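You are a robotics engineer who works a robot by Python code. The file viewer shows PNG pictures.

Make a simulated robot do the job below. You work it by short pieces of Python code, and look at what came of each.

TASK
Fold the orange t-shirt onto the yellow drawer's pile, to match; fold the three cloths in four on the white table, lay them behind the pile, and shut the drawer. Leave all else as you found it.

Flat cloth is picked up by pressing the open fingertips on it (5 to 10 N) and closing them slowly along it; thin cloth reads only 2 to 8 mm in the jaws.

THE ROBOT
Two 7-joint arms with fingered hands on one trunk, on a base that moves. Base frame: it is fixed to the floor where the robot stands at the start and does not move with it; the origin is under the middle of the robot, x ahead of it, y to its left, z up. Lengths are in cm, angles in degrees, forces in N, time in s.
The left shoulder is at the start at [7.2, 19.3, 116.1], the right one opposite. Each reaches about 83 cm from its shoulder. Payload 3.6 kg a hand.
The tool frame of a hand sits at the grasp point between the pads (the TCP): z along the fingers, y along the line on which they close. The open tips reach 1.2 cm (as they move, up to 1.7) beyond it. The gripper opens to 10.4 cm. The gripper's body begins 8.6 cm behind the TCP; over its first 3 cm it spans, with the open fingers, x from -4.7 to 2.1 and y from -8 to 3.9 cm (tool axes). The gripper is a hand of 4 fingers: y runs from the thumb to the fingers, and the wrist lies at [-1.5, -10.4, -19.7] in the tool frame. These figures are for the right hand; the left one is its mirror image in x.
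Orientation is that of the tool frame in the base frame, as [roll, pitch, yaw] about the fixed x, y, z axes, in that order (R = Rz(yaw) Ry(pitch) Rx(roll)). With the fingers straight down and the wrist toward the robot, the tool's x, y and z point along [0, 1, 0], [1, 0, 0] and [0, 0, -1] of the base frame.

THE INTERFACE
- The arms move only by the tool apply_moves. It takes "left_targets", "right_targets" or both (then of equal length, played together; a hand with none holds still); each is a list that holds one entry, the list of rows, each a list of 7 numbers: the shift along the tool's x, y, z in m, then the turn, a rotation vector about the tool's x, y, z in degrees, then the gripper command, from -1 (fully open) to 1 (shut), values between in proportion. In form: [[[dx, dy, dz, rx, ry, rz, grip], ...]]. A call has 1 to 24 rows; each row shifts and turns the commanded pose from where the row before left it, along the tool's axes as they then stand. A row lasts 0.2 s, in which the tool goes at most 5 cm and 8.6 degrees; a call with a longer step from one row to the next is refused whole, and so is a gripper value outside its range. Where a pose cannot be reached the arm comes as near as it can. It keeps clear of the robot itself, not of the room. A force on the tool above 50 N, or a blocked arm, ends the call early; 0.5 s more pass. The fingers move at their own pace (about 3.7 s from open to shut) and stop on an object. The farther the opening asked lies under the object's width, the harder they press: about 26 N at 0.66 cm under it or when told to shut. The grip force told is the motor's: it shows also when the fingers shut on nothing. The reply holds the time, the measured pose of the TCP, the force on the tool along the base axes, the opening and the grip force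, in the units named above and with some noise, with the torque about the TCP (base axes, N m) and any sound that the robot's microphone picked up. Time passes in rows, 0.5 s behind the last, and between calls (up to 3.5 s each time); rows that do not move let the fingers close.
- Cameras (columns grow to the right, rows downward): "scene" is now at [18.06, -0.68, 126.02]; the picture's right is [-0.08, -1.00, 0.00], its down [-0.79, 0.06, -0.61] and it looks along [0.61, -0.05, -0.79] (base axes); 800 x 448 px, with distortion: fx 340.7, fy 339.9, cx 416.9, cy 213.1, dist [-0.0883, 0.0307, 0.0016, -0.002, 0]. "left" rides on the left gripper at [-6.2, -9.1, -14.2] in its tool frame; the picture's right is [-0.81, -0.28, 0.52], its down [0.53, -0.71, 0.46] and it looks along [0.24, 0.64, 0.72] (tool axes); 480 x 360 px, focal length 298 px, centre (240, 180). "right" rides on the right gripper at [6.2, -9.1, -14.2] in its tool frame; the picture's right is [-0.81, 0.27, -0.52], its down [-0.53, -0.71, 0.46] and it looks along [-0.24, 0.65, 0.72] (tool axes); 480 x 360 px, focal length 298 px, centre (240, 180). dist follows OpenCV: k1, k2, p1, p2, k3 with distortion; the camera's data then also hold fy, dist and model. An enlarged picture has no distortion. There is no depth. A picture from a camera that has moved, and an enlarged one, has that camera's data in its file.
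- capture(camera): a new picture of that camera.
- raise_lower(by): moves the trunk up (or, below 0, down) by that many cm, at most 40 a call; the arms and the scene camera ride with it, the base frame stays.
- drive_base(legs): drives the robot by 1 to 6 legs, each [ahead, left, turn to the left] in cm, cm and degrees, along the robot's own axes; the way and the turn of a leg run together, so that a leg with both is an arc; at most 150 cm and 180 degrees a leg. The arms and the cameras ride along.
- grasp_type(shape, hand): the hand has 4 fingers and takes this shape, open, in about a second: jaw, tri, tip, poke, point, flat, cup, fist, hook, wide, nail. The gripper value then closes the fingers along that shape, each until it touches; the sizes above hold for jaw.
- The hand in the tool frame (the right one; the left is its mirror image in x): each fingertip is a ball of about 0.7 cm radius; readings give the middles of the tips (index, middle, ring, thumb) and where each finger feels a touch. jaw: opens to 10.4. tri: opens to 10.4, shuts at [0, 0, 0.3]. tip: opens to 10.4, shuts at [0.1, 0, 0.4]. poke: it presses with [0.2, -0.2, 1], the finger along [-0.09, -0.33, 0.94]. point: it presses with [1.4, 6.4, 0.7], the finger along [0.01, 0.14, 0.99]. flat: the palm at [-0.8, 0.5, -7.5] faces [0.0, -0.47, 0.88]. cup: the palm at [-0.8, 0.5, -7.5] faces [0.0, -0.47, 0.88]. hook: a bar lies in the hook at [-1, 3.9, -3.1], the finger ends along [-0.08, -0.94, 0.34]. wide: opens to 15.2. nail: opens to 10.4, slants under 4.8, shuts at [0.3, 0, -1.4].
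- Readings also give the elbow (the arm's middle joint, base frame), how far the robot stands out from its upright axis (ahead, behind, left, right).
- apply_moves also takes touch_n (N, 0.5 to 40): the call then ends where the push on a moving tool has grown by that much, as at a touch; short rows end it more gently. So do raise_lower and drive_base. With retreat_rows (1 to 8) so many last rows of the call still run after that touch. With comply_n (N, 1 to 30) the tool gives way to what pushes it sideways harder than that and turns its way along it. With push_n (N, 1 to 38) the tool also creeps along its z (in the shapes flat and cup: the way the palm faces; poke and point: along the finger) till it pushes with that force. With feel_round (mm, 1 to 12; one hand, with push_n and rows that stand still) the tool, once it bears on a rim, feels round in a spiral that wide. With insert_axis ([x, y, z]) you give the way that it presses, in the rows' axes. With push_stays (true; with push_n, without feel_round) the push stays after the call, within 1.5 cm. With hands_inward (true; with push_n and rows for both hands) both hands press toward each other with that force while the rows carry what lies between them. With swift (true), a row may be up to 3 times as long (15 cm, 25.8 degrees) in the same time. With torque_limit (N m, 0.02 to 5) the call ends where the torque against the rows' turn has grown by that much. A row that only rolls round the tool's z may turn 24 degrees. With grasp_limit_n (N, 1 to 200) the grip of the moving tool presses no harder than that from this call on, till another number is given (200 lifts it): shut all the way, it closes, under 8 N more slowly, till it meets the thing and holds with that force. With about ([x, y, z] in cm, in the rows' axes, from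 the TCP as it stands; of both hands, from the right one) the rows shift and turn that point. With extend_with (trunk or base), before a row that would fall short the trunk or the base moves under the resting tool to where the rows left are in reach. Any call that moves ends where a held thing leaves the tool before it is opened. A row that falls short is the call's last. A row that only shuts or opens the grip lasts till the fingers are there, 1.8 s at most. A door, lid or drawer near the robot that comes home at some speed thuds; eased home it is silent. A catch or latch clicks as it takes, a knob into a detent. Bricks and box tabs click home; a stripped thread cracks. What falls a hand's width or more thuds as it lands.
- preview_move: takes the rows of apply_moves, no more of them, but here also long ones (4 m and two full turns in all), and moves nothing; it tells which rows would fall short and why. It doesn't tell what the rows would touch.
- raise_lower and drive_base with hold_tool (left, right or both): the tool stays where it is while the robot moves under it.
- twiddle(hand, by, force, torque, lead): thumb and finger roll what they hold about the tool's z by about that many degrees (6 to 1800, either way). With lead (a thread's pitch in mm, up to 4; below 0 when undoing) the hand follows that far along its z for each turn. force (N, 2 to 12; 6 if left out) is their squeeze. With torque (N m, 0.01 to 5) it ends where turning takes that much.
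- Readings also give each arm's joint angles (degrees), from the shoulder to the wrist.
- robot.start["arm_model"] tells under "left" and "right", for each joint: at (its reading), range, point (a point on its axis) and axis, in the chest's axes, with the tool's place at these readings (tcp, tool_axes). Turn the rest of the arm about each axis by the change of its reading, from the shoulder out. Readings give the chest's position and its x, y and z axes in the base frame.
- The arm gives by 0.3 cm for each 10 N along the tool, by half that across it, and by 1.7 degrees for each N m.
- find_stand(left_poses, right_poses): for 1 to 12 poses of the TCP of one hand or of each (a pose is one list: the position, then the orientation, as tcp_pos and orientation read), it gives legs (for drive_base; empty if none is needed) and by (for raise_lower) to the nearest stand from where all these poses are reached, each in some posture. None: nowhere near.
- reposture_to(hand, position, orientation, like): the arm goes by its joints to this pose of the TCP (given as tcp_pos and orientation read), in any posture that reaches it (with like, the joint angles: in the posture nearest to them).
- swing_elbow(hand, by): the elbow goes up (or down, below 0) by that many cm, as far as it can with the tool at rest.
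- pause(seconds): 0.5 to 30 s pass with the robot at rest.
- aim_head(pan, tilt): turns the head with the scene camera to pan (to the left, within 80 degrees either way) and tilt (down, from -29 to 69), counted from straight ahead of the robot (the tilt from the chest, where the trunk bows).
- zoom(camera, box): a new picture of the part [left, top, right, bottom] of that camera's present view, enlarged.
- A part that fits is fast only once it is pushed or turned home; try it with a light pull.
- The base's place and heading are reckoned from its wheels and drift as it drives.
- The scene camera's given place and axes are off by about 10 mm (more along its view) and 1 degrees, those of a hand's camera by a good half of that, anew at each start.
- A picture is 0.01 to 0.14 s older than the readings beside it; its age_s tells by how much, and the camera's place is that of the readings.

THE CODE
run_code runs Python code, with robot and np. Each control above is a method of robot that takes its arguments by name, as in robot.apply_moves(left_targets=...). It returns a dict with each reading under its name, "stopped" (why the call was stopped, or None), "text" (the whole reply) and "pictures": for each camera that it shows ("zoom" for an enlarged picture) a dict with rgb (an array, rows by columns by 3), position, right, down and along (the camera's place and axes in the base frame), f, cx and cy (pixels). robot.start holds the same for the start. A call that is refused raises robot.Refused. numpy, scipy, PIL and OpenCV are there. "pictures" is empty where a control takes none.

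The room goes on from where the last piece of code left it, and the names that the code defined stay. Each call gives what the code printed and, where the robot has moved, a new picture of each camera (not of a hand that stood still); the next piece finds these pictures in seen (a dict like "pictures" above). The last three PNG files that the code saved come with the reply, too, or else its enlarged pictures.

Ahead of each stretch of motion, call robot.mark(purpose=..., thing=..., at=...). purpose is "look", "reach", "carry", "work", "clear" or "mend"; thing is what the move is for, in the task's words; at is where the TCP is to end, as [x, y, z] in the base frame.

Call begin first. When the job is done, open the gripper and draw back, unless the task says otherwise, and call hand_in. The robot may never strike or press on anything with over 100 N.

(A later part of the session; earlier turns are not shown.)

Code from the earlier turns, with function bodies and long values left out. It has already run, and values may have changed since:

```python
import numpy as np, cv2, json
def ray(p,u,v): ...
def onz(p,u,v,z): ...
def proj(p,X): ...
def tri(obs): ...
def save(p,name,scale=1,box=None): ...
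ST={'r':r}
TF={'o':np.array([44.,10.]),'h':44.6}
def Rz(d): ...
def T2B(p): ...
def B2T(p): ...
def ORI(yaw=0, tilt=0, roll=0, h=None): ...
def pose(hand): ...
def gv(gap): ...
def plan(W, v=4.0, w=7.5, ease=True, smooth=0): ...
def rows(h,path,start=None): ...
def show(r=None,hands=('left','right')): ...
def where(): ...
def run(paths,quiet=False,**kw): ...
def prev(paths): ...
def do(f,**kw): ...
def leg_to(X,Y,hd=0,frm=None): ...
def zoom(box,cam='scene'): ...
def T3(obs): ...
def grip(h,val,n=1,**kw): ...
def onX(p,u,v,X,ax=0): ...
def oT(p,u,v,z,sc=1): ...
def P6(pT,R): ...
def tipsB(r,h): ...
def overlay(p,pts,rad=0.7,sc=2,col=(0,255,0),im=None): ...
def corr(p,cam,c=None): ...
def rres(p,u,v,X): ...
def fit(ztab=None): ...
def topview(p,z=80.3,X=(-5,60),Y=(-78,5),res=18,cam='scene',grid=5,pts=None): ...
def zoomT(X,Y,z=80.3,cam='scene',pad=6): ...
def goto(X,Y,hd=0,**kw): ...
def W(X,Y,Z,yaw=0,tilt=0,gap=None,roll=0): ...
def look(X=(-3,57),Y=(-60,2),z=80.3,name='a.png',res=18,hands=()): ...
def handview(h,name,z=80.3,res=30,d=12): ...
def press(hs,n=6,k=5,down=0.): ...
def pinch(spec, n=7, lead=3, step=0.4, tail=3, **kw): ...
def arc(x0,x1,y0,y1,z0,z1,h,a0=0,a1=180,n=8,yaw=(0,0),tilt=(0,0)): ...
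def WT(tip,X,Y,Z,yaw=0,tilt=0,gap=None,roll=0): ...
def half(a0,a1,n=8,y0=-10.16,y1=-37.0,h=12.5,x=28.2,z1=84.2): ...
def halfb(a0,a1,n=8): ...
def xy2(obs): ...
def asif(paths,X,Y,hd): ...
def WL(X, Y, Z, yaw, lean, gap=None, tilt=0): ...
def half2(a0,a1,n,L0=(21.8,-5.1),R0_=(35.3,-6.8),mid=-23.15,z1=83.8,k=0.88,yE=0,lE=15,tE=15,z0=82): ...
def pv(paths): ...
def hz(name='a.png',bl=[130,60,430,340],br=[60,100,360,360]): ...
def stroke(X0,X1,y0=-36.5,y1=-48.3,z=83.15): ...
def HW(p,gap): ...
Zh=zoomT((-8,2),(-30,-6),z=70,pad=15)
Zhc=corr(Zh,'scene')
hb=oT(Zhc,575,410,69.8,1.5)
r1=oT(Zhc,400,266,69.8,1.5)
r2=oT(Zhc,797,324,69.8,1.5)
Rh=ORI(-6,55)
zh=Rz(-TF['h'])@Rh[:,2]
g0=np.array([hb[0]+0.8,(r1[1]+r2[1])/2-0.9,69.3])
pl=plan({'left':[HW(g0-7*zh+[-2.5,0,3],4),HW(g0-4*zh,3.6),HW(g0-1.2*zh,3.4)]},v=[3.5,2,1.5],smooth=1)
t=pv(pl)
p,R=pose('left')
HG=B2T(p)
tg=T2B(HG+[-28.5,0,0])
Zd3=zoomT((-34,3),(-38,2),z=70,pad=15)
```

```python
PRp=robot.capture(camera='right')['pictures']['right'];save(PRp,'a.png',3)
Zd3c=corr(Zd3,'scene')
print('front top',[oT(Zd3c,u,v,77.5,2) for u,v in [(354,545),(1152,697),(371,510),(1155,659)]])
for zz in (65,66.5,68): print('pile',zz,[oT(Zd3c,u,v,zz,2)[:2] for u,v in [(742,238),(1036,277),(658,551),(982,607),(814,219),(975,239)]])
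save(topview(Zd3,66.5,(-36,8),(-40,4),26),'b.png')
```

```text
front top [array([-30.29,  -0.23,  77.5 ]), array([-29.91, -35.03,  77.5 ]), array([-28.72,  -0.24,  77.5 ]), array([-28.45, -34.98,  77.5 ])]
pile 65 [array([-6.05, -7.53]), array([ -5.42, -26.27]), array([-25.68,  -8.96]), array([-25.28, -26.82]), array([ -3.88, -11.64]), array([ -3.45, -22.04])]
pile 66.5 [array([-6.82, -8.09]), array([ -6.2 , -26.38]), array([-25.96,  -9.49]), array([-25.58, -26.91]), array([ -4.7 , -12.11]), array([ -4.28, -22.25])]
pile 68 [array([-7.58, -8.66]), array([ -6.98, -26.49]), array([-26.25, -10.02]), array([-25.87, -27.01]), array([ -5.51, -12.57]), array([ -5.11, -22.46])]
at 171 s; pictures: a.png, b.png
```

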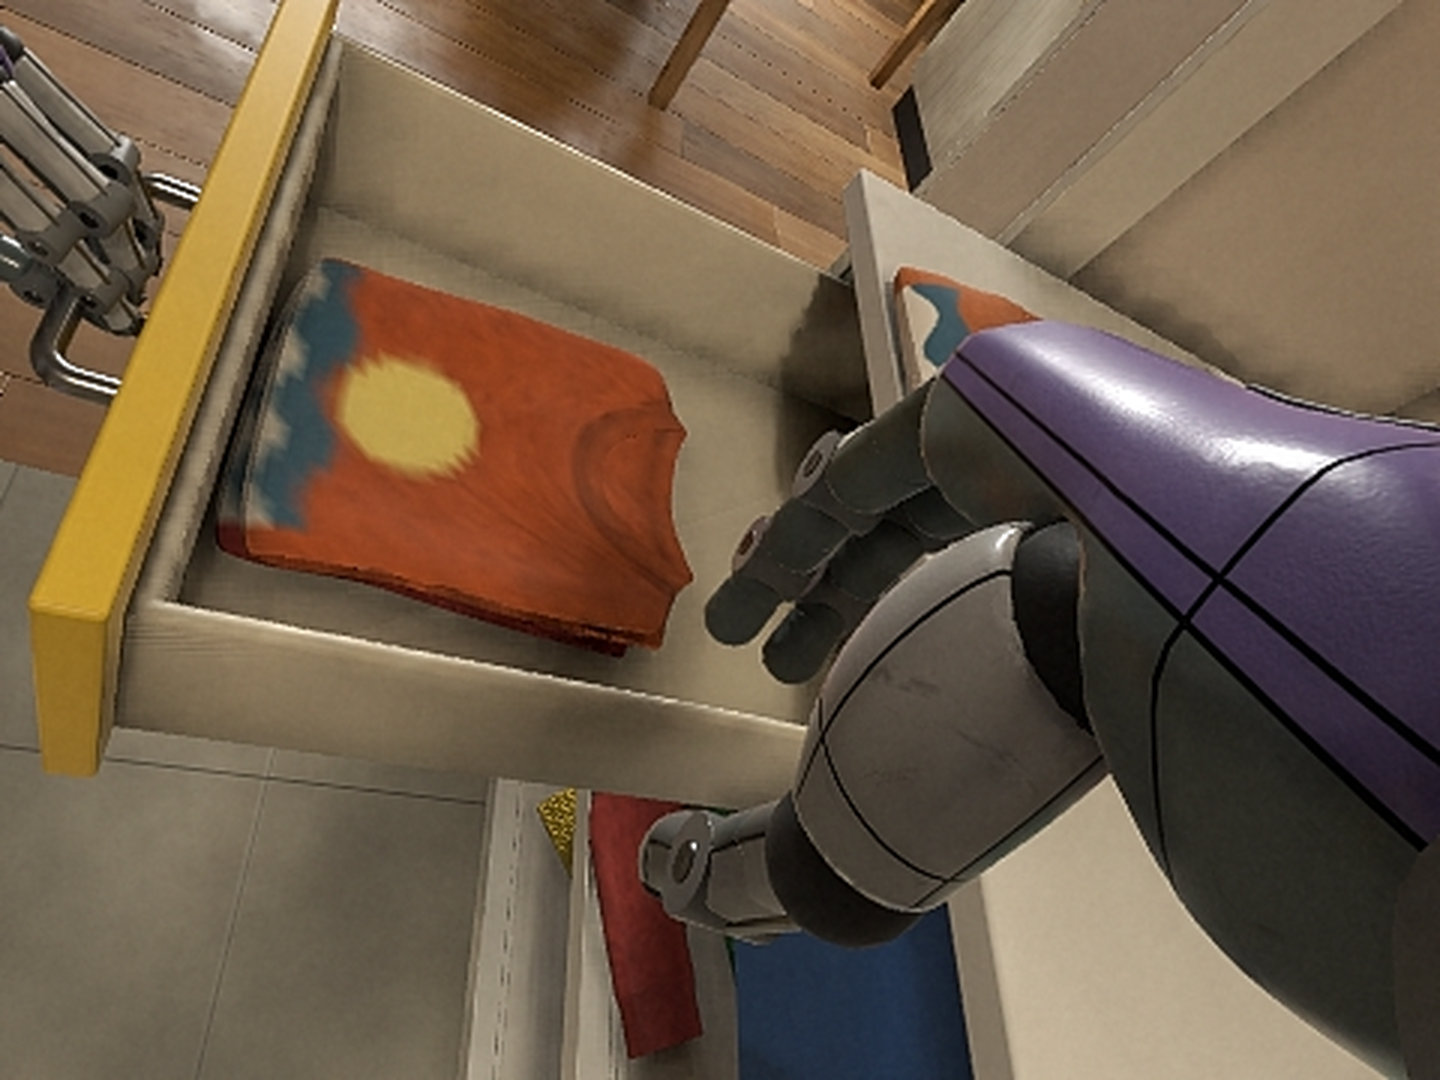

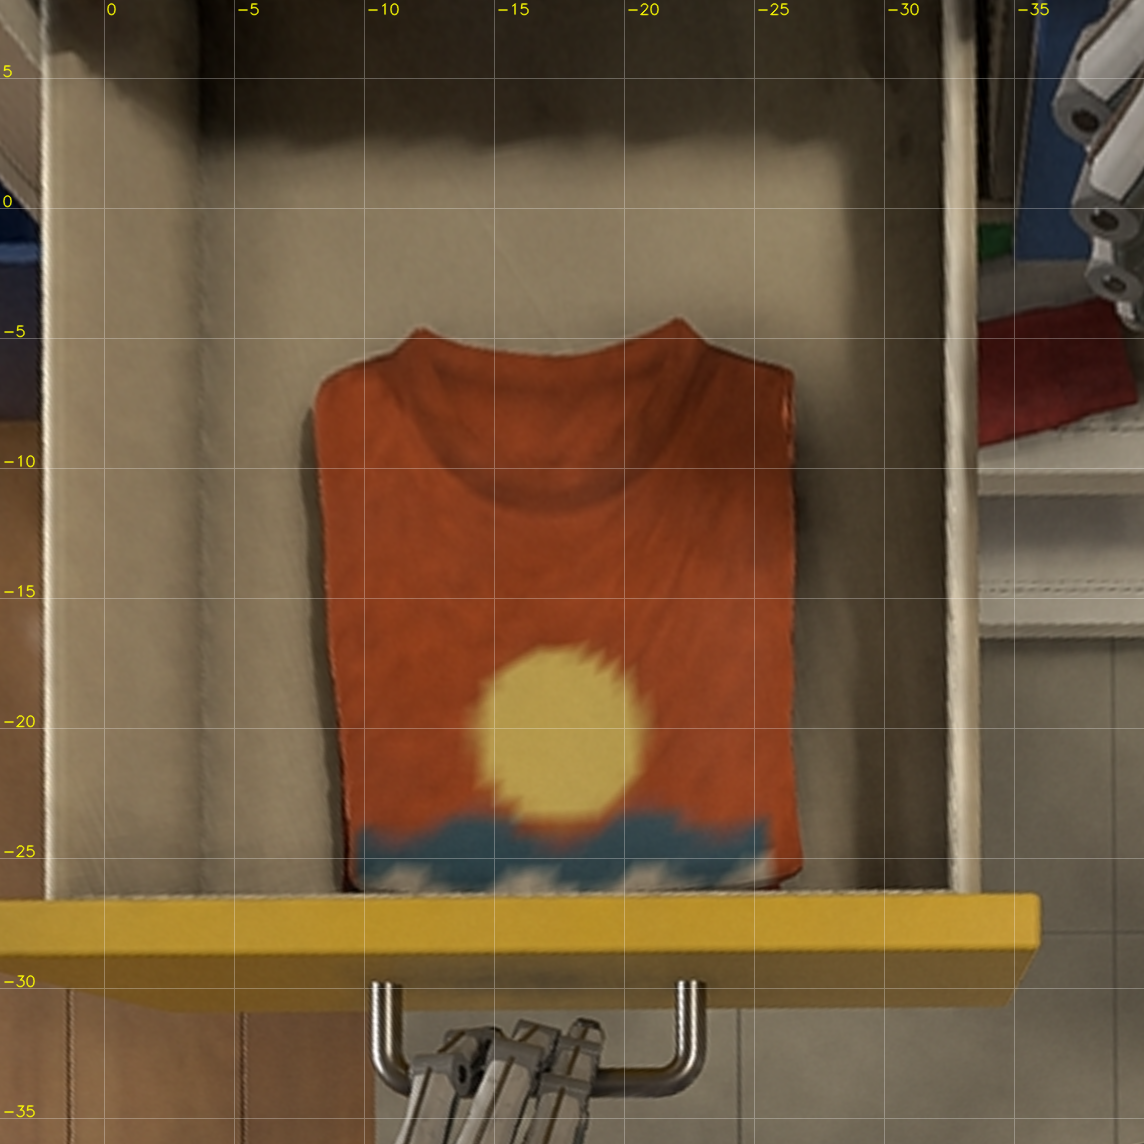

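```python
Rc=corr(PRp,'right')
def t2(a,b): return T3([(Zd3c,a[0]/2,a[1]/2),(Rc,b[0]/3,b[1]/3)])
print('collar L',t2((814,219),(686,432)));print('collar R',t2((975,239),(692,577)));print('shoulder R',t2((1036,277),(662,640)))
print('sun',t2((835,477),(408,417)));print('fold R',t2((982,603),(250,552)));print('fold L',t2((660,551),(325,260)))
print('front top',t2((1152,697),(30,607)),t2((1155,659),(104,618)))
for zz in (74,75,76): print('rim',zz,oT(Rc,345,42,zz,3),oT(Rc,178,601,zz,3),oT(Zd3c,450,520,zz,2),oT(Zd3c,1090,638,zz,2))
for zz in (62.5,63.5,64.5): print('floor',zz,oT(Rc,320,205,zz,3),oT(Rc,780,388,zz,3),oT(Zd3c,565,505,zz,2))
```

```text
collar L (array([ -4.73, -12.15,  66.66]), [0.05, 0.05])
collar R (array([ -4.76, -22.37,  67.36]), [0.0, 0.0])
shoulder R (array([ -6.59, -26.45,  67.37]), [0.05, 0.05])
sun (array([-20.46, -17.82,  67.34]), [0.13, 0.13])
fold R (array([-25.41, -26.86,  67.55]), [0.2, 0.2])
fold L (array([-25.83,  -9.69,  67.01]), [0.22, 0.22])
front top (array([-29.79, -34.94,  77.61]), [0.16, 0.16]) (array([-28.28, -34.88,  77.57]), [0.21, 0.21])
rim 74 [-27.43  -2.42  74.  ] [-26.8  -32.31  74.  ] [-27.85  -1.98  74.  ] [-27.47 -32.36  74.  ]
rim 75 [-27.36  -3.89  75.  ] [-26.75 -32.76  75.  ] [-28.03  -2.52  75.  ] [-27.66 -32.32  75.  ]
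rim 76 [-27.3   -5.36  76.  ] [-26.71 -33.21  76.  ] [-28.21  -3.07  76.  ] [-27.85 -32.29  76.  ]
floor 62.5 [-26.71  -1.08  62.5 ] [ 5.78 -1.05 62.5 ] [-23.7   -1.88  62.5 ]
floor 63.5 [-26.68  -2.17  63.5 ] [ 5.01 -2.14 63.5 ] [-23.91  -2.33  63.5 ]
floor 64.5 [-26.65  -3.25  64.5 ] [ 4.25 -3.23 64.5 ] [-24.13  -2.78  64.5 ]
at 171 s; pictures: none, as the robot has not moved
```

```python
p,R=pose('left');pt=B2T(p)
Lrel=[(T2B(pt-5*zh),R,gv(3.5)),W(-35,-12,82,-25,45,4.5),W(-22,-8,88,-50,35,5.5)]
print(pv({'left':Lrel}))
for st in [(-52,-24,0),(-50,-22,0),(-52,-20,0)]:
  for yw in (85,75):
    L=[W(-30,-10,85,-35,40,5),W(-15,-9,88,-60,35,5.5),W(-3.5,-10.8,86,-yw,35,5.5),W(-3.5,-11.8,81.3,-yw,35,0),W(-10,-11.8,82,-yw,20,0),W(-16,-11.6,76,-yw,8,0),W(-21.8,-11.6,69.5,-yw,8,0)]
    Rr_=[W(0,-28,89,55,0,4),W(10.5,-18.3,82.3,45,0,4),W(-3.5,-26,86,yw,35,5.5),W(-3.5,-25,81.3,yw,35,0),W(-10,-25,82,yw,20,0),W(-16,-24.8,76,yw,8,0),W(-21.8,-24.8,69.5,yw,8,0)]
    print(st,yw,pv(asif({'left':L,'right':Rr_},*st)))
```

```text
every row is in reach
(-52, -24, 0) 85 left hand would fall short: row 3, 4, 5, 6 (row 3: joint 2, 7 at its end (1 is at the shoulder); short by 9.3 cm and 20.0 degrees; another posture of the arm reaches the last pose; with extend_with the robot looks for a place from
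(-52, -24, 0) 75 left hand would fall short: row 3, 4, 5 (row 3: joint 2, 7 at its end (1 is at the shoulder); short by 8.6 cm and 11.0 degrees; another posture of the arm reaches the last pose; with extend_with the robot looks for a place from wh
(-50, -22, 0) 85 left hand would fall short: row 1, 2, 3, 4, 5, 6 (row 1: joint 4 at its end (1 is at the shoulder); short by 0.4 cm and 1.0 degrees; another posture of the arm reaches the last pose; with extend_with the robot looks for a place fr
(-50, -22, 0) 75 left hand would fall short: row 1, 2, 3, 4, 5 (row 1: joint 4 at its end (1 is at the shoulder); short by 0.4 cm and 1.0 degrees; another posture of the arm reaches the last pose; with extend_with the robot looks for a place from 
(-52, -20, 0) 85 left hand would fall short: row 1, 2 (row 1: joint 4 at its end (1 is at the shoulder); short by 0.9 cm and 2.0 degrees; another posture of the arm reaches the last pose; with extend_with the robot looks for a place from which the
(-52, -20, 0) 75 left hand would fall short: row 1, 2 (row 1: joint 4 at its end (1 is at the shoulder); short by 0.9 cm and 2.0 degrees; another posture of the arm reaches the last pose; with extend_with the robot looks for a place from which the
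at 171 s; pictures: scene
```

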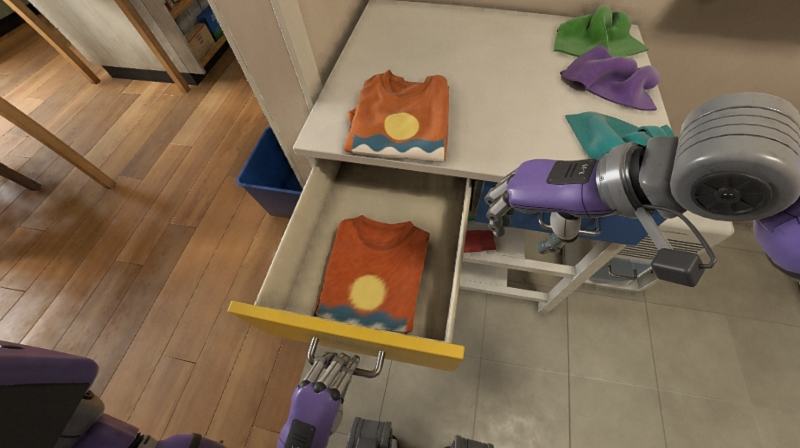

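```python
def dense(h,wps,start=None):
    return plan({h:wps})[h]
Lrel=[(T2B(pt-4.5*zh),R,gv(3.5)),W(-35,-12,83,-10,50,4.5),W(-22,-13,84.5,-15,22,5.5),W(-12,-15,86,-25,0,5.5)]
print(pv({'left':Lrel}))
for st in [(-52,-24,0),(-52,-21,0)]:
  for yw in (85,75):
    x,y,h=ST['r']['robot x, y, heading']
    L=[W(-8,-10,87,-60,10,5.5),W(-3.5,-10.8,86,-yw,35,5.5),W(-3.5,-11.8,81.3,-yw,35,0),W(-10,-11.8,82,-yw,20,0),W(-16,-11.6,76,-yw,8,0),W(-21.8,-11.6,69.5,-yw,8,0)]
    Rr_=[W(10.5,-18.3,82.3,45,0,4),W(-3.5,-26,86,yw,35,5.5),W(-3.5,-25,81.3,yw,35,0),W(-10,-25,82,yw,20,0),W(-16,-24.8,76,yw,8,0),W(-21.8,-24.8,69.5,yw,8,0)]
    A=asif({'left':L,'right':Rr_},*st);pr=pose('right')
    print(st,yw,pv({'left':Lrel+[Lrel[-1]]+A['left'][0:1]*1+A['left'][1:]}),pv({'right':A['right']}))
```

```text
left hand would fall short: row 3, 4 (row 3: joint 4 at its end (1 is at the shoulder); short by 7.5 cm and 16.0 degrees; another posture of the arm reaches the last pose; with extend_with the robot looks for a place from which th
(-52, -24, 0) 85 left hand would fall short: row 3, 4, 5, 6, 7 (row 3: joint 4 at its end (1 is at the shoulder); short by 7.5 cm and 16.0 degrees; another posture of the arm reaches the last pose; with extend_with the robot looks for a place from every row is in reach
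(-52, -24, 0) 75 left hand would fall short: row 3, 4, 5, 6, 7 (row 3: joint 4 at its end (1 is at the shoulder); short by 7.5 cm and 16.0 degrees; another posture of the arm reaches the last pose; with extend_with the robot looks for a place from every row is in reach
(-52, -21, 0) 85 left hand would fall short: row 3, 4, 5, 6, 7 (row 3: joint 4 at its end (1 is at the shoulder); short by 7.5 cm and 16.0 degrees; another posture of the arm reaches the last pose; with extend_with the robot looks for a place from every row is in reach
(-52, -21, 0) 75 left hand would fall short: row 3, 4, 5, 6, 7 (row 3: joint 4 at its end (1 is at the shoulder); short by 7.5 cm and 16.0 degrees; another posture of the arm reaches the last pose; with extend_with the robot looks for a place from every row is in reach
at 171 s; pictures: scene
```

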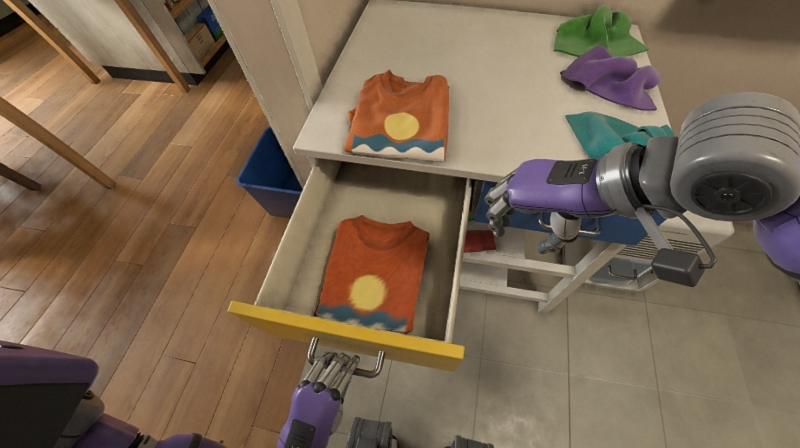

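```python
def sw(h,wp,st=None):
    r=ST['r'];x,y,hd=r['robot x, y, heading']
    if st: x,y=T2B([st[0],st[1],0])[:2];hd=TF['h']+st[2]
    s=1 if h=='left' else -1
    sh=np.array([x,y,0])+Rz(hd)@np.array([7.3,19.26*s,0])+[0,0,r['chest position'][2]-1]
    return [round(float(np.linalg.norm(p+R@np.array([1.5*s,-10.4,-19.7])-sh)),1) for p,R,_ in wp]
Lrel=[(T2B(pt-4.5*zh),R,gv(3.5)),W(-35,-14,83.5,-8,55,4.5),W(-20,-13,84,-12,52,5.5),W(-12,-15,85,-20,22,5.5)]
print(sw('left',Lrel),pv({'left':Lrel}))
for st in [(-52,-24,0),(-52,-21,0),(-54,-24,0)]:
  for yw in (85,75):
    L=[W(-7,-10,86.5,-45,5,5.5),W(-4,-10,87,-yw,15,5.5),W(-3.5,-10.8,86,-yw,35,5.5),W(-3.5,-11.8,81.3,-yw,35,0),W(-10,-11.8,82,-yw,20,0),W(-16,-11.6,76,-yw,8,0),W(-21.8,-11.6,69.5,-yw,8,0)]
    A=asif({'left':L},*st)
    print(st,yw,sw('left',L,st),pv({'left':Lrel+A['left']}))
```

```text
[43.1, 31.4, 29.2, 26.2] every row is in reach
(-52, -24, 0) 85 [32.4, 44.0, 47.6, 49.5, 40.8, 37.0, 37.3] every row is in reach
(-52, -24, 0) 75 [32.4, 41.5, 44.6, 46.6, 38.3, 35.2, 35.9] every row is in reach
(-52, -21, 0) 85 [32.1, 43.4, 46.8, 48.8, 40.2, 36.6, 36.9] every row is in reach
(-52, -21, 0) 75 [32.1, 40.9, 43.7, 45.9, 37.7, 34.8, 35.5] every row is in reach
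(-54, -24, 0) 85 [34.3, 45.8, 49.3, 51.1, 42.5, 38.6, 38.6] every row is in reach
(-54, -24, 0) 75 [34.3, 43.3, 46.3, 48.2, 40.0, 36.7, 37.1] every row is in reach
at 171 s; pictures: scene
```

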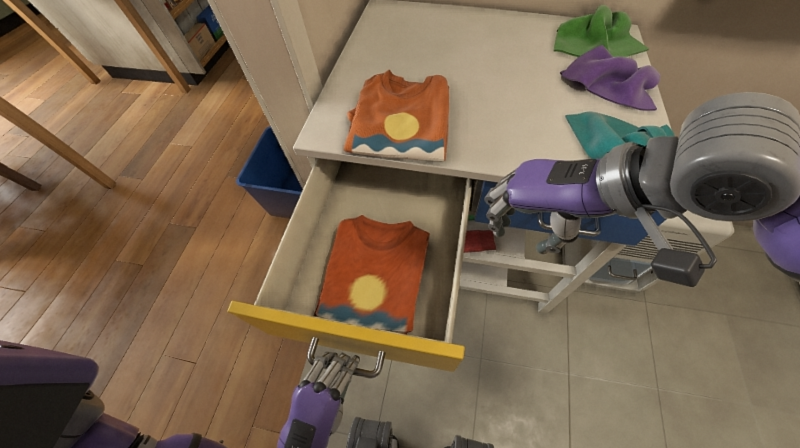

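```python
robot.mark(purpose='clear',thing="yellow drawer's handle",at=T2B([-12,-15,85]).tolist())
run({'left':[(p,R,0.6),(p,R,gv(3.0))]+[(p,R,gv(3.0))]*4},quiet=True)
Lrel[0]=(Lrel[0][0],R,gv(3.2))
run(plan({'left':Lrel},v=[2,4,4,4],smooth=1))
robot.mark(purpose='reach',thing='orange t-shirt',at=T2B([10.5,-18.3,82.3]).tolist())
goto(-52,-23,0)
Zt=look(X=(-32,30),Y=(-45,5),res=19,z=81.0)
```

```text
t 177.5 stopped: None
  left T [-12.51 -14.91  85.1 ] yaw,tilt,roll [-20.4  22.1   0.3] F [-0.4  0.1 -0.2] gap 5.4 gf 0.0 elb [-40.  17. 108.] q [ 70.  75. -81. 140.  -9. -47.  80.]
  | left joints allow a turn about the tool's z of: [30.0, -70.0]
t 179.1 stopped: None
  left T [-10.02  -7.04  85.08] yaw,tilt,roll [-21.1  22.1   0.4] F [-0.4 -0.1  0. ] gap 5.4 gf 0.0 elb [-37.  25. 108.] q [ 70.  75. -81. 140.  -9. -48.  80.]
  right T [-14.29 -31.46  88.9 ] yaw,tilt,roll [68.4 -0.3  0.2] F [ 0.3 -0.6  0.2] gap 3.98 gf 0.1 elb [-29. -68. 107.] q [ 86.  59. -70. 133.  71. -59.   2.]
robot T [-52.32 -23.01] hd 0.1 chest [-46.71 -23.32 117.05] bow 28.7 travel [-39.4, 14.2] out [48.0, 26.0, 55.0, 52.0] head [10.1, 58.0]
at 179 s; pictures: scene, right, left, a.png
```

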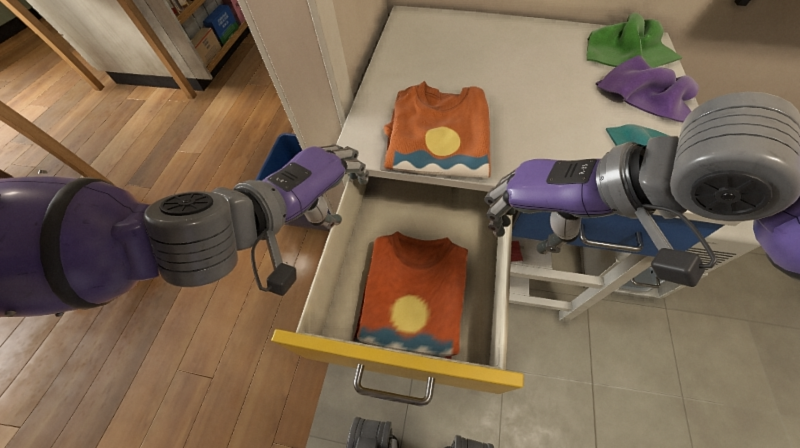

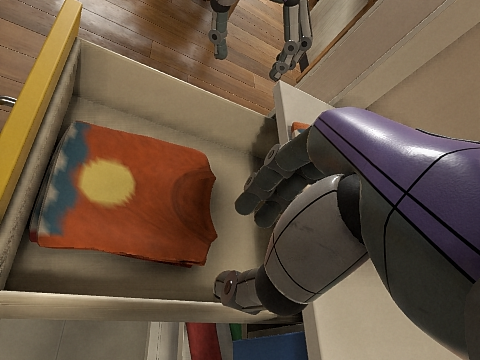

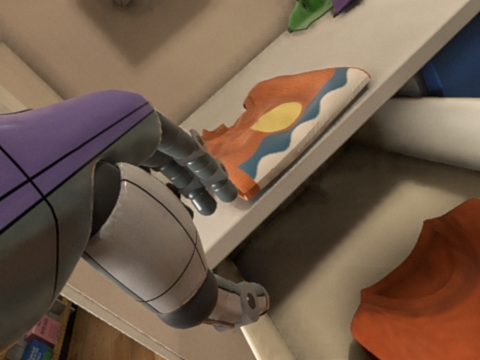

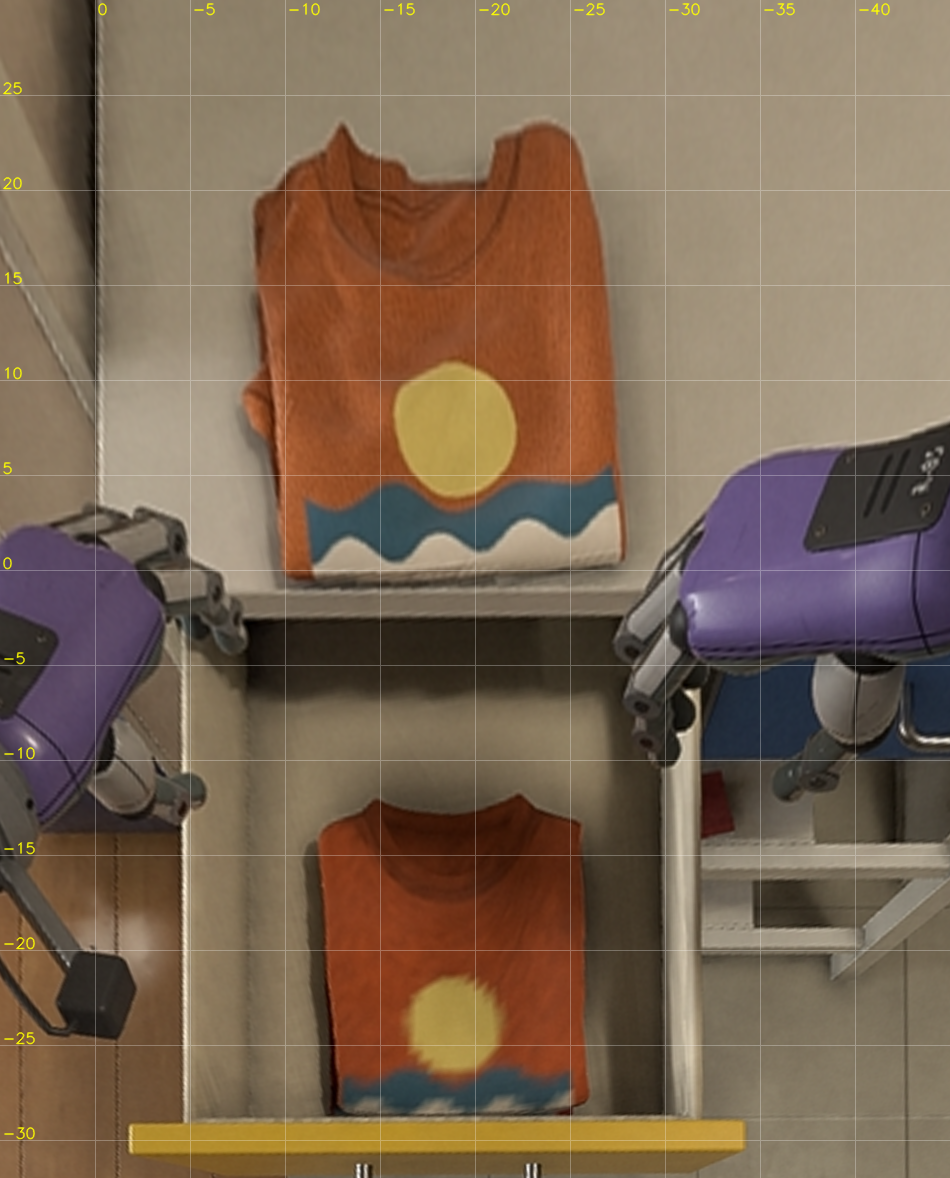

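```python
pl=plan({'left':[W(-7,-6.5,86.5,-45,10,5.5),W(-4,-6,86.5,-75,20,5.5),W(-3.8,-6,86,-85,32,5.5)],'right':[W(0,-24,88.5,55,0,4.5),W(10.5,-18.2,86,45,0,4.5),W(10.8,-18.2,82.7,45,0,4.5)]},v=[4,4,1.5],smooth=1)
t=pv(pl);print(t)
if 'short' not in t:
    run(pl);press(['right'],3.5,4)
    z0=B2T(ST['r']['right_tcp_pos'])[2]
    robot.mark(purpose='carry',thing='orange t-shirt',at=T2B([4.3,-18,z0]).tolist())
    run(plan({'right':[W(4.3,-18.0,z0,44)]},v=1.2),push_n=3.5)
    robot.mark(purpose='reach',thing='orange t-shirt',at=T2B([-3.5,-26,86]).tolist())
    pl=plan({'right':[W(4.2,-18.5,86,45,0,4.5),W(-1,-25,87.5,70,15,5.5),W(-3.5,-27.5,86,85,33,5.5)]},v=[2,3,3],smooth=1)
    t=pv(pl);print(t)
    if 'short' not in t: run(pl)
    Zt=look(X=(-15,25),Y=(-40,2),res=28,z=81.2,hands=('left','right'))
```

```text
every row is in reach
t 181.9 stopped: None
  left T [-3.79 -5.89 86.04] yaw,tilt,roll [-85.   32.4   0.1] F [-0.3 -0.1  0.1] gap 5.4 gf 0.1 elb [-30.  22. 106.] q [ 82.  60. -72.  84. 149. -58. -97.]
  right T [ 10.78 -18.11  82.61] yaw,tilt,roll [45.2  0.1  0. ] F [ 0.3 -0.4  0.4] gap 4.4 gf 0.0 elb [-17. -46. 103.] q [ 93.  12. -71.  65.  59. -54.   4.]
  | left joints allow a turn about the tool's z of: [110.0, -50.0]
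  | right joints allow a turn about the tool's z of: [100.0, -40.0]
t 183.1 stopped: None
  right T [ 10.81 -18.11  82.17] yaw,tilt,roll [45.2  0.1  0. ] F [ 0.3 -0.6  1. ] gap 4.4 gf 0.0 elb [-17. -46. 103.] q [ 92.  12. -71.  65.  59. -53.   4.]
  | left_mean force: [-0.43, -0.05, 0.13]
  | right_mean force: [0.53, -0.15, 0.51]
  | right joints allow a turn about the tool's z of: [100.0, -40.0]
t 185.1 stopped: None
  right T [  4.29 -17.97  81.9 ] yaw,tilt,roll [44.1 -0.1  0.1] F [ 1.2 -0.5  2.3] gap 4.6 gf 0.0 elb [-18. -50. 101.] q [ 88.  20. -72.  86.  49. -58.  19.]
  | right joints allow a turn about the tool's z of: [120.0, -70.0]
every row is in reach
t 188.0 stopped: None
  right T [ -3.52 -27.5   85.98] yaw,tilt,roll [84.8 33.1  0. ] F [-0.  -0.9  0.4] gap 5.46 gf 0.0 elb [-28. -62.  98.] q [ 67.  44. -51.  93. 120. -51. -73.]
  | right joints allow a turn about the tool's z of: [30.0, -130.0]
at 188 s; pictures: scene, right, left, a.png
```

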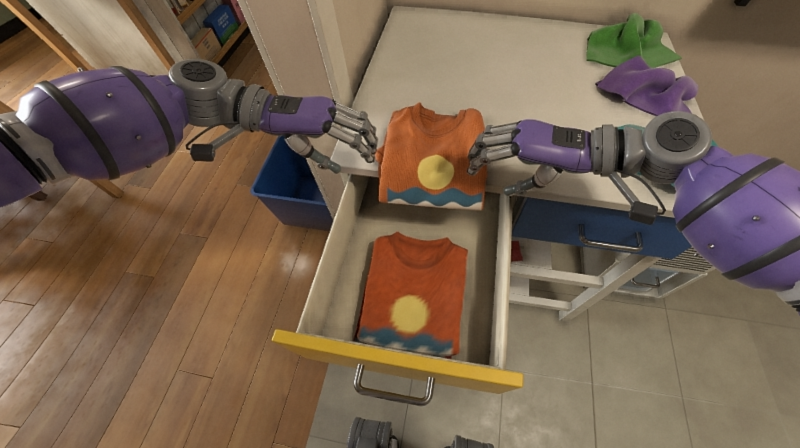

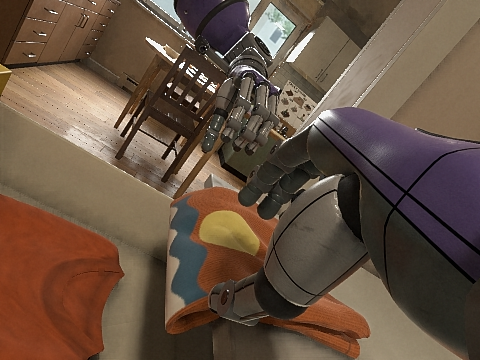

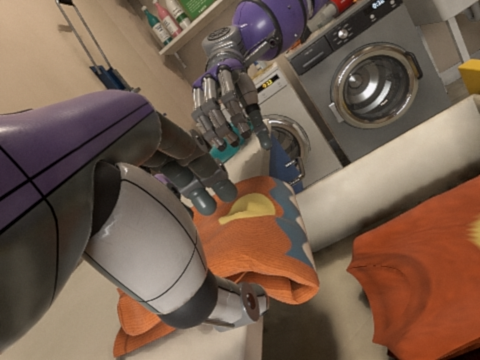

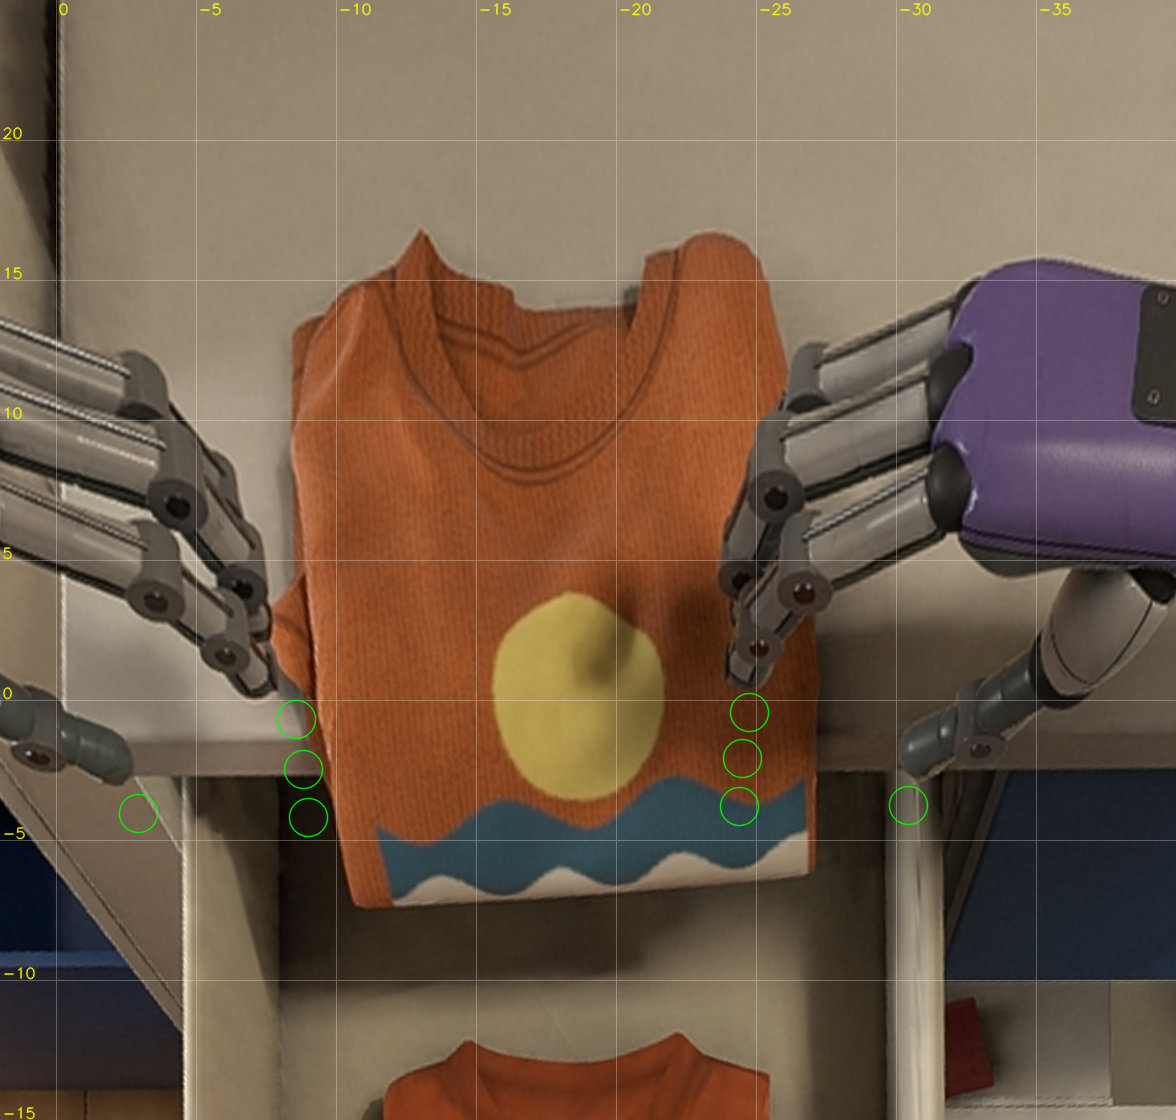

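```python
a=zoom([200,170,370,340],'left');b=zoom([130,180,310,350],'right');save(np.hstack([a['rgb'],b['rgb']]),'a.png',2)
ac=corr(a,'left');bc=corr(b,'right')
def side(p,Y,name,cam):
    # picture rectified onto the plane Y=const
    q=corr(p,cam);res=50;xs=4-(np.arange(14*res)+.5)/res;zs_=86-(np.arange(11*res)+.5)/res
    G=np.stack(np.broadcast_arrays(xs[None,:],Y,zs_[:,None]),-1).reshape(-1,3)
    uv=proj(q,T2B(G)).reshape(len(zs_),len(xs),2).astype(np.float32)-.5
    im=cv2.remap(p['rgb'],uv[...,0],uv[...,1],cv2.INTER_CUBIC)
    for x in range(-9,4): cv2.line(im,((4-x)*res,0),((4-x)*res,999),(255,255,255),1);cv2.putText(im,str(x),((4-x)*res+2,12),0,.45,(255,255,0),1)
    for z_ in range(76,86): cv2.line(im,(0,(86-z_)*res),(999,(86-z_)*res),(255,255,255),1);cv2.putText(im,str(z_),(2,(86-z_)*res-2),0,.45,(255,255,0),1)
    return im
save(np.hstack([side(a,-9.7,'','left'),side(b,-27.4,'','right')]),'b.png')
```

```text
at 188 s; pictures: a.png, b.png
```

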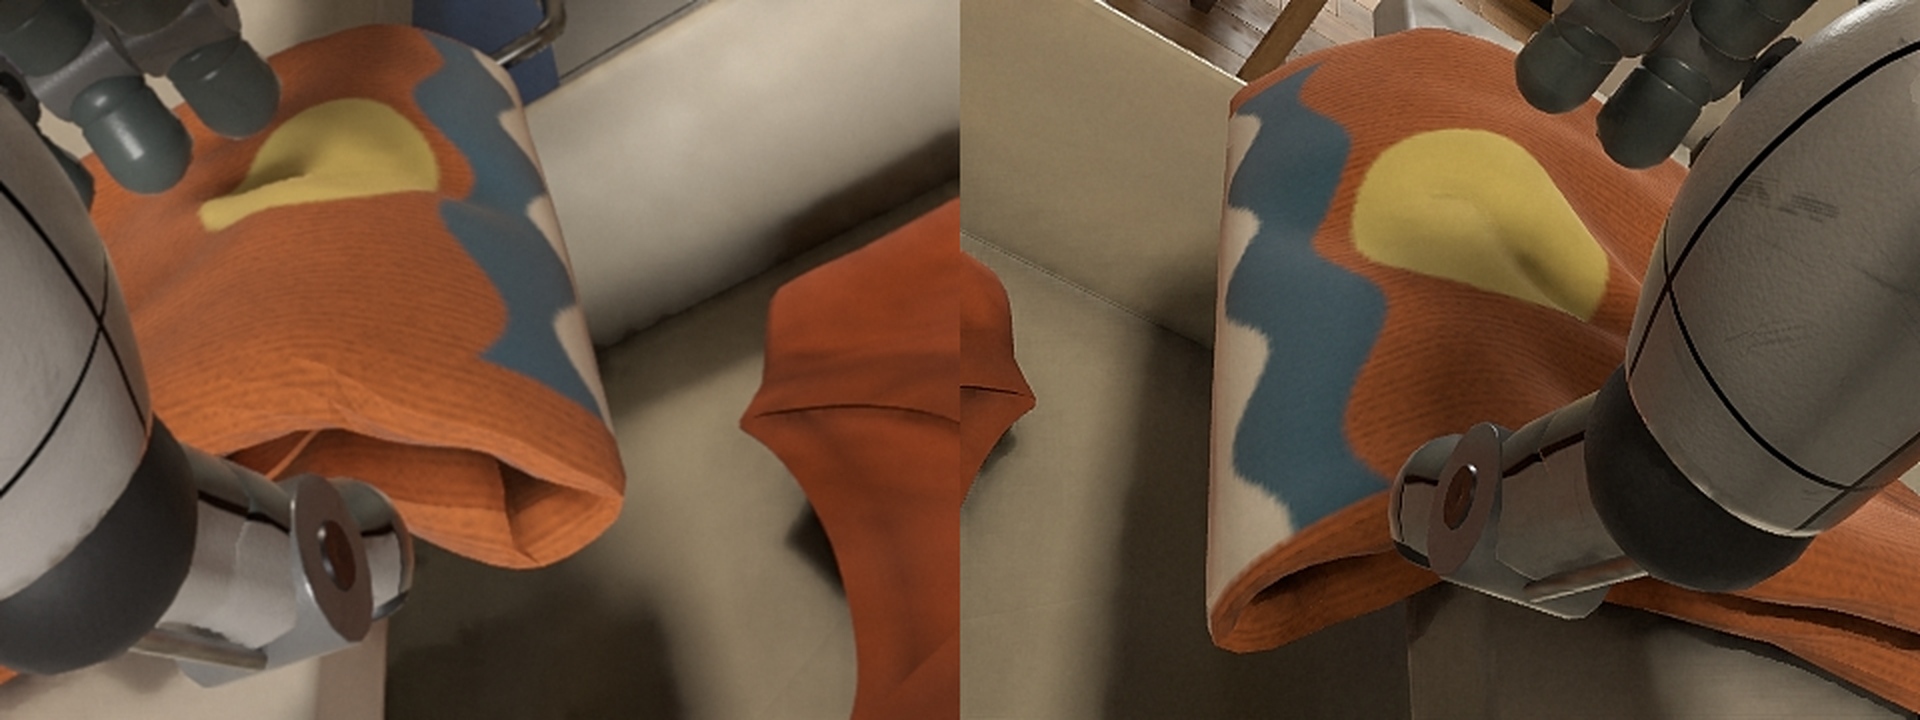

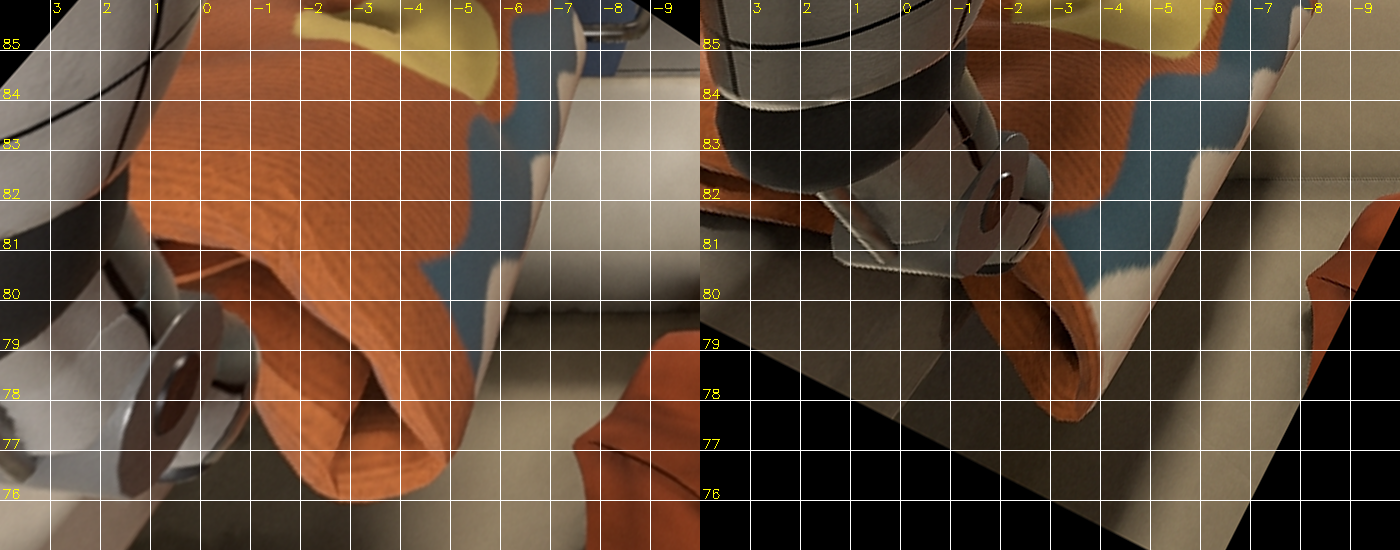

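```python
def TH(X,Y,Z,yaw,tilt,gap,roll=0):
    return WT([0,-(max(gap,1.0)/2+0.72),0.25],X,Y,Z,yaw,tilt,gap,roll)
robot.mark(purpose='reach',thing='orange t-shirt',at=T2B([-3,-25,80.5]).tolist())
wp=[TH(-2.8,-29.8,82,70,45,8.6),TH(-2.3,-29.4,78,60,52,8.6),TH(-2.0,-29.1,76.3,60,52,8.6),TH(-1.9,-25.7,76.3,60,52,8.6)]
pl=plan({'right':wp},v=[1.0,1.5,1.2,1.2],w=5)
t=pv(pl);print(t)
if 'short' not in t:
    run(pl,touch_n=4,grasp_limit_n=14)
    b=zoom([110,150,330,360],'right');a=zoom([200,130,400,340],'left');save(np.hstack([a['rgb'],b['rgb']]),'a.png',2);save(zoom([370,130,570,250]),'b.png',1.6)
```

```text
every row is in reach
t 192.9 stopped: None
  right T [ -0.49 -23.21  80.31] yaw,tilt,roll [60.  51.7  0. ] F [-0.3 -0.9  0.9] gap 8.8 gf 0.0 elb [-36. -56.  89.] q [ 43.  28. -35.  88. 127. -31. -97.]
  | right joints allow a turn about the tool's z of: [80.0, -290.0]
at 194 s; pictures: scene, right, a.png, b.png
```

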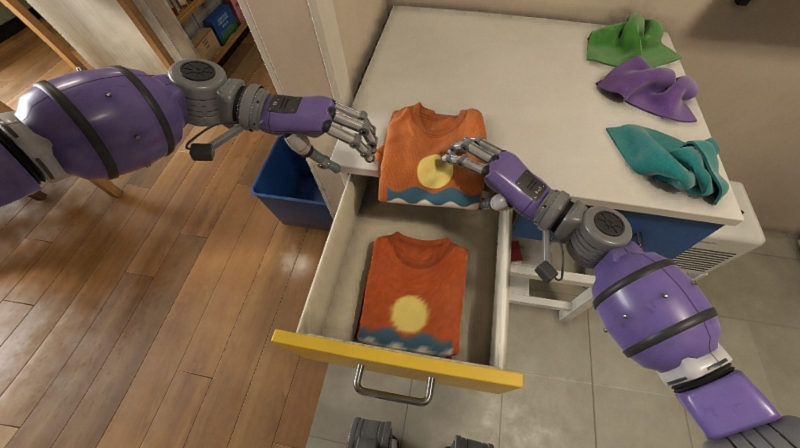

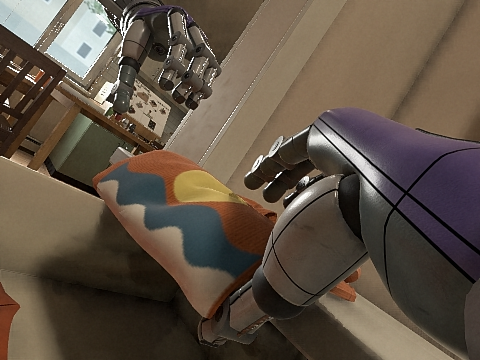

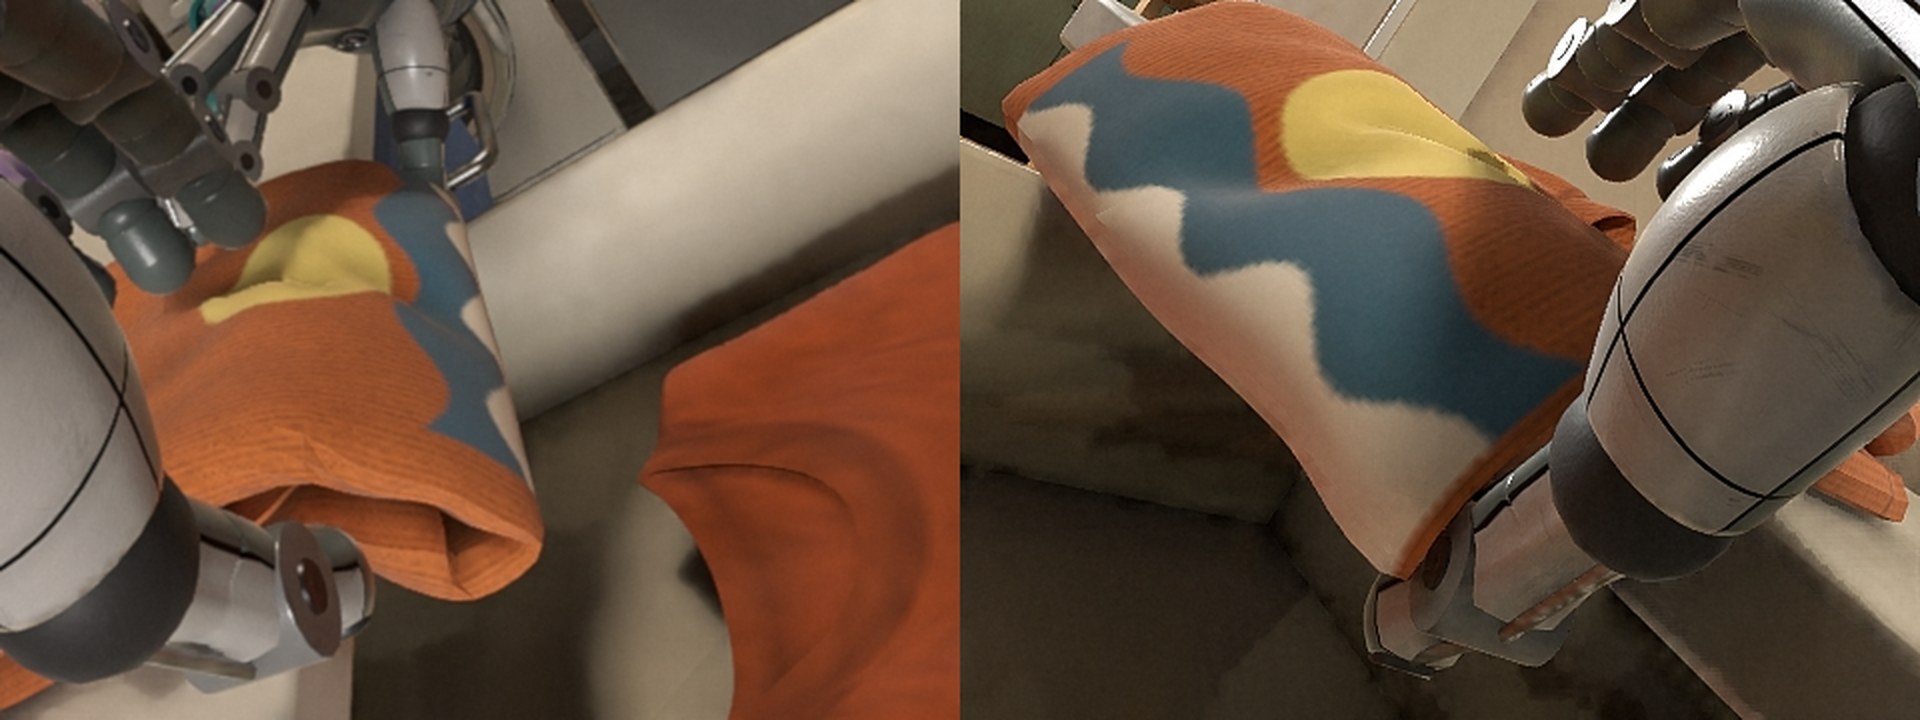

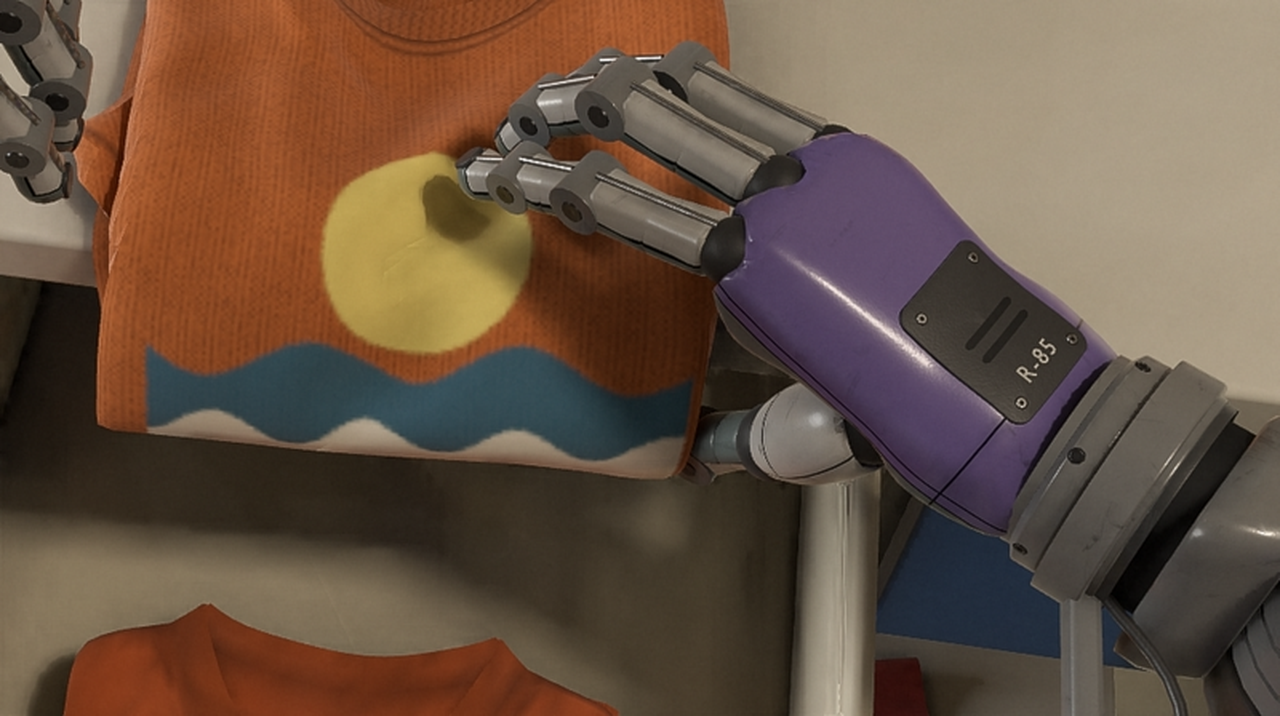

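```python
robot.mark(purpose='work',thing='orange t-shirt',at=T2B([-2.4,-24.5,81]).tolist())
wp=[TH(-2.1,-25.2,77.6,64,52,7.2),TH(-2.5,-24.9,79.0,68,50,5.2),TH(-2.7,-24.8,80.0,70,48,3.4),TH(-2.7,-24.7,80.5,70,48,2.0)]
o=[]
pl=plan({'right':wp},v=0.45,w=2,ease=False);pl['right']+=[(pl['right'][-1][0],pl['right'][-1][1],1)]*6
run(pl,grasp_limit_n=14)
print(ST['r']['right_fingertips'])
b=zoom([110,150,330,360],'right');a=zoom([200,130,400,340],'left');save(np.hstack([a['rgb'],b['rgb']]),'a.png',2);save(zoom([370,130,570,250]),'b.png',1.6);save(side(a,-9.7,'','left'),'c.png')
```

```text
t 198.5 stopped: None
  right T [ -2.37 -23.79  81.99] yaw,tilt,roll [70.2 48.  -0.4] F [ 0.  -0.6  1.4] gap 0.0 gf 14.2 elb [-33. -59.  92.] q [ 49.  35. -41.  90. 127. -37. -91.]
  | left_mean force: [-0.34, -0.03, 0.05]
  | right_mean force: [0.38, -0.43, 1.4]
  | right joints allow a turn about the tool's z of: [80.0, -150.0]
[[0.49, 0.63, 0.5], [-1.1, 0.61, 0.48], [-2.74, 0.22, 0.06], [0.02, -1.35, 0.41]]
at 199 s; pictures: scene, right, a.png, b.png, c.png
```

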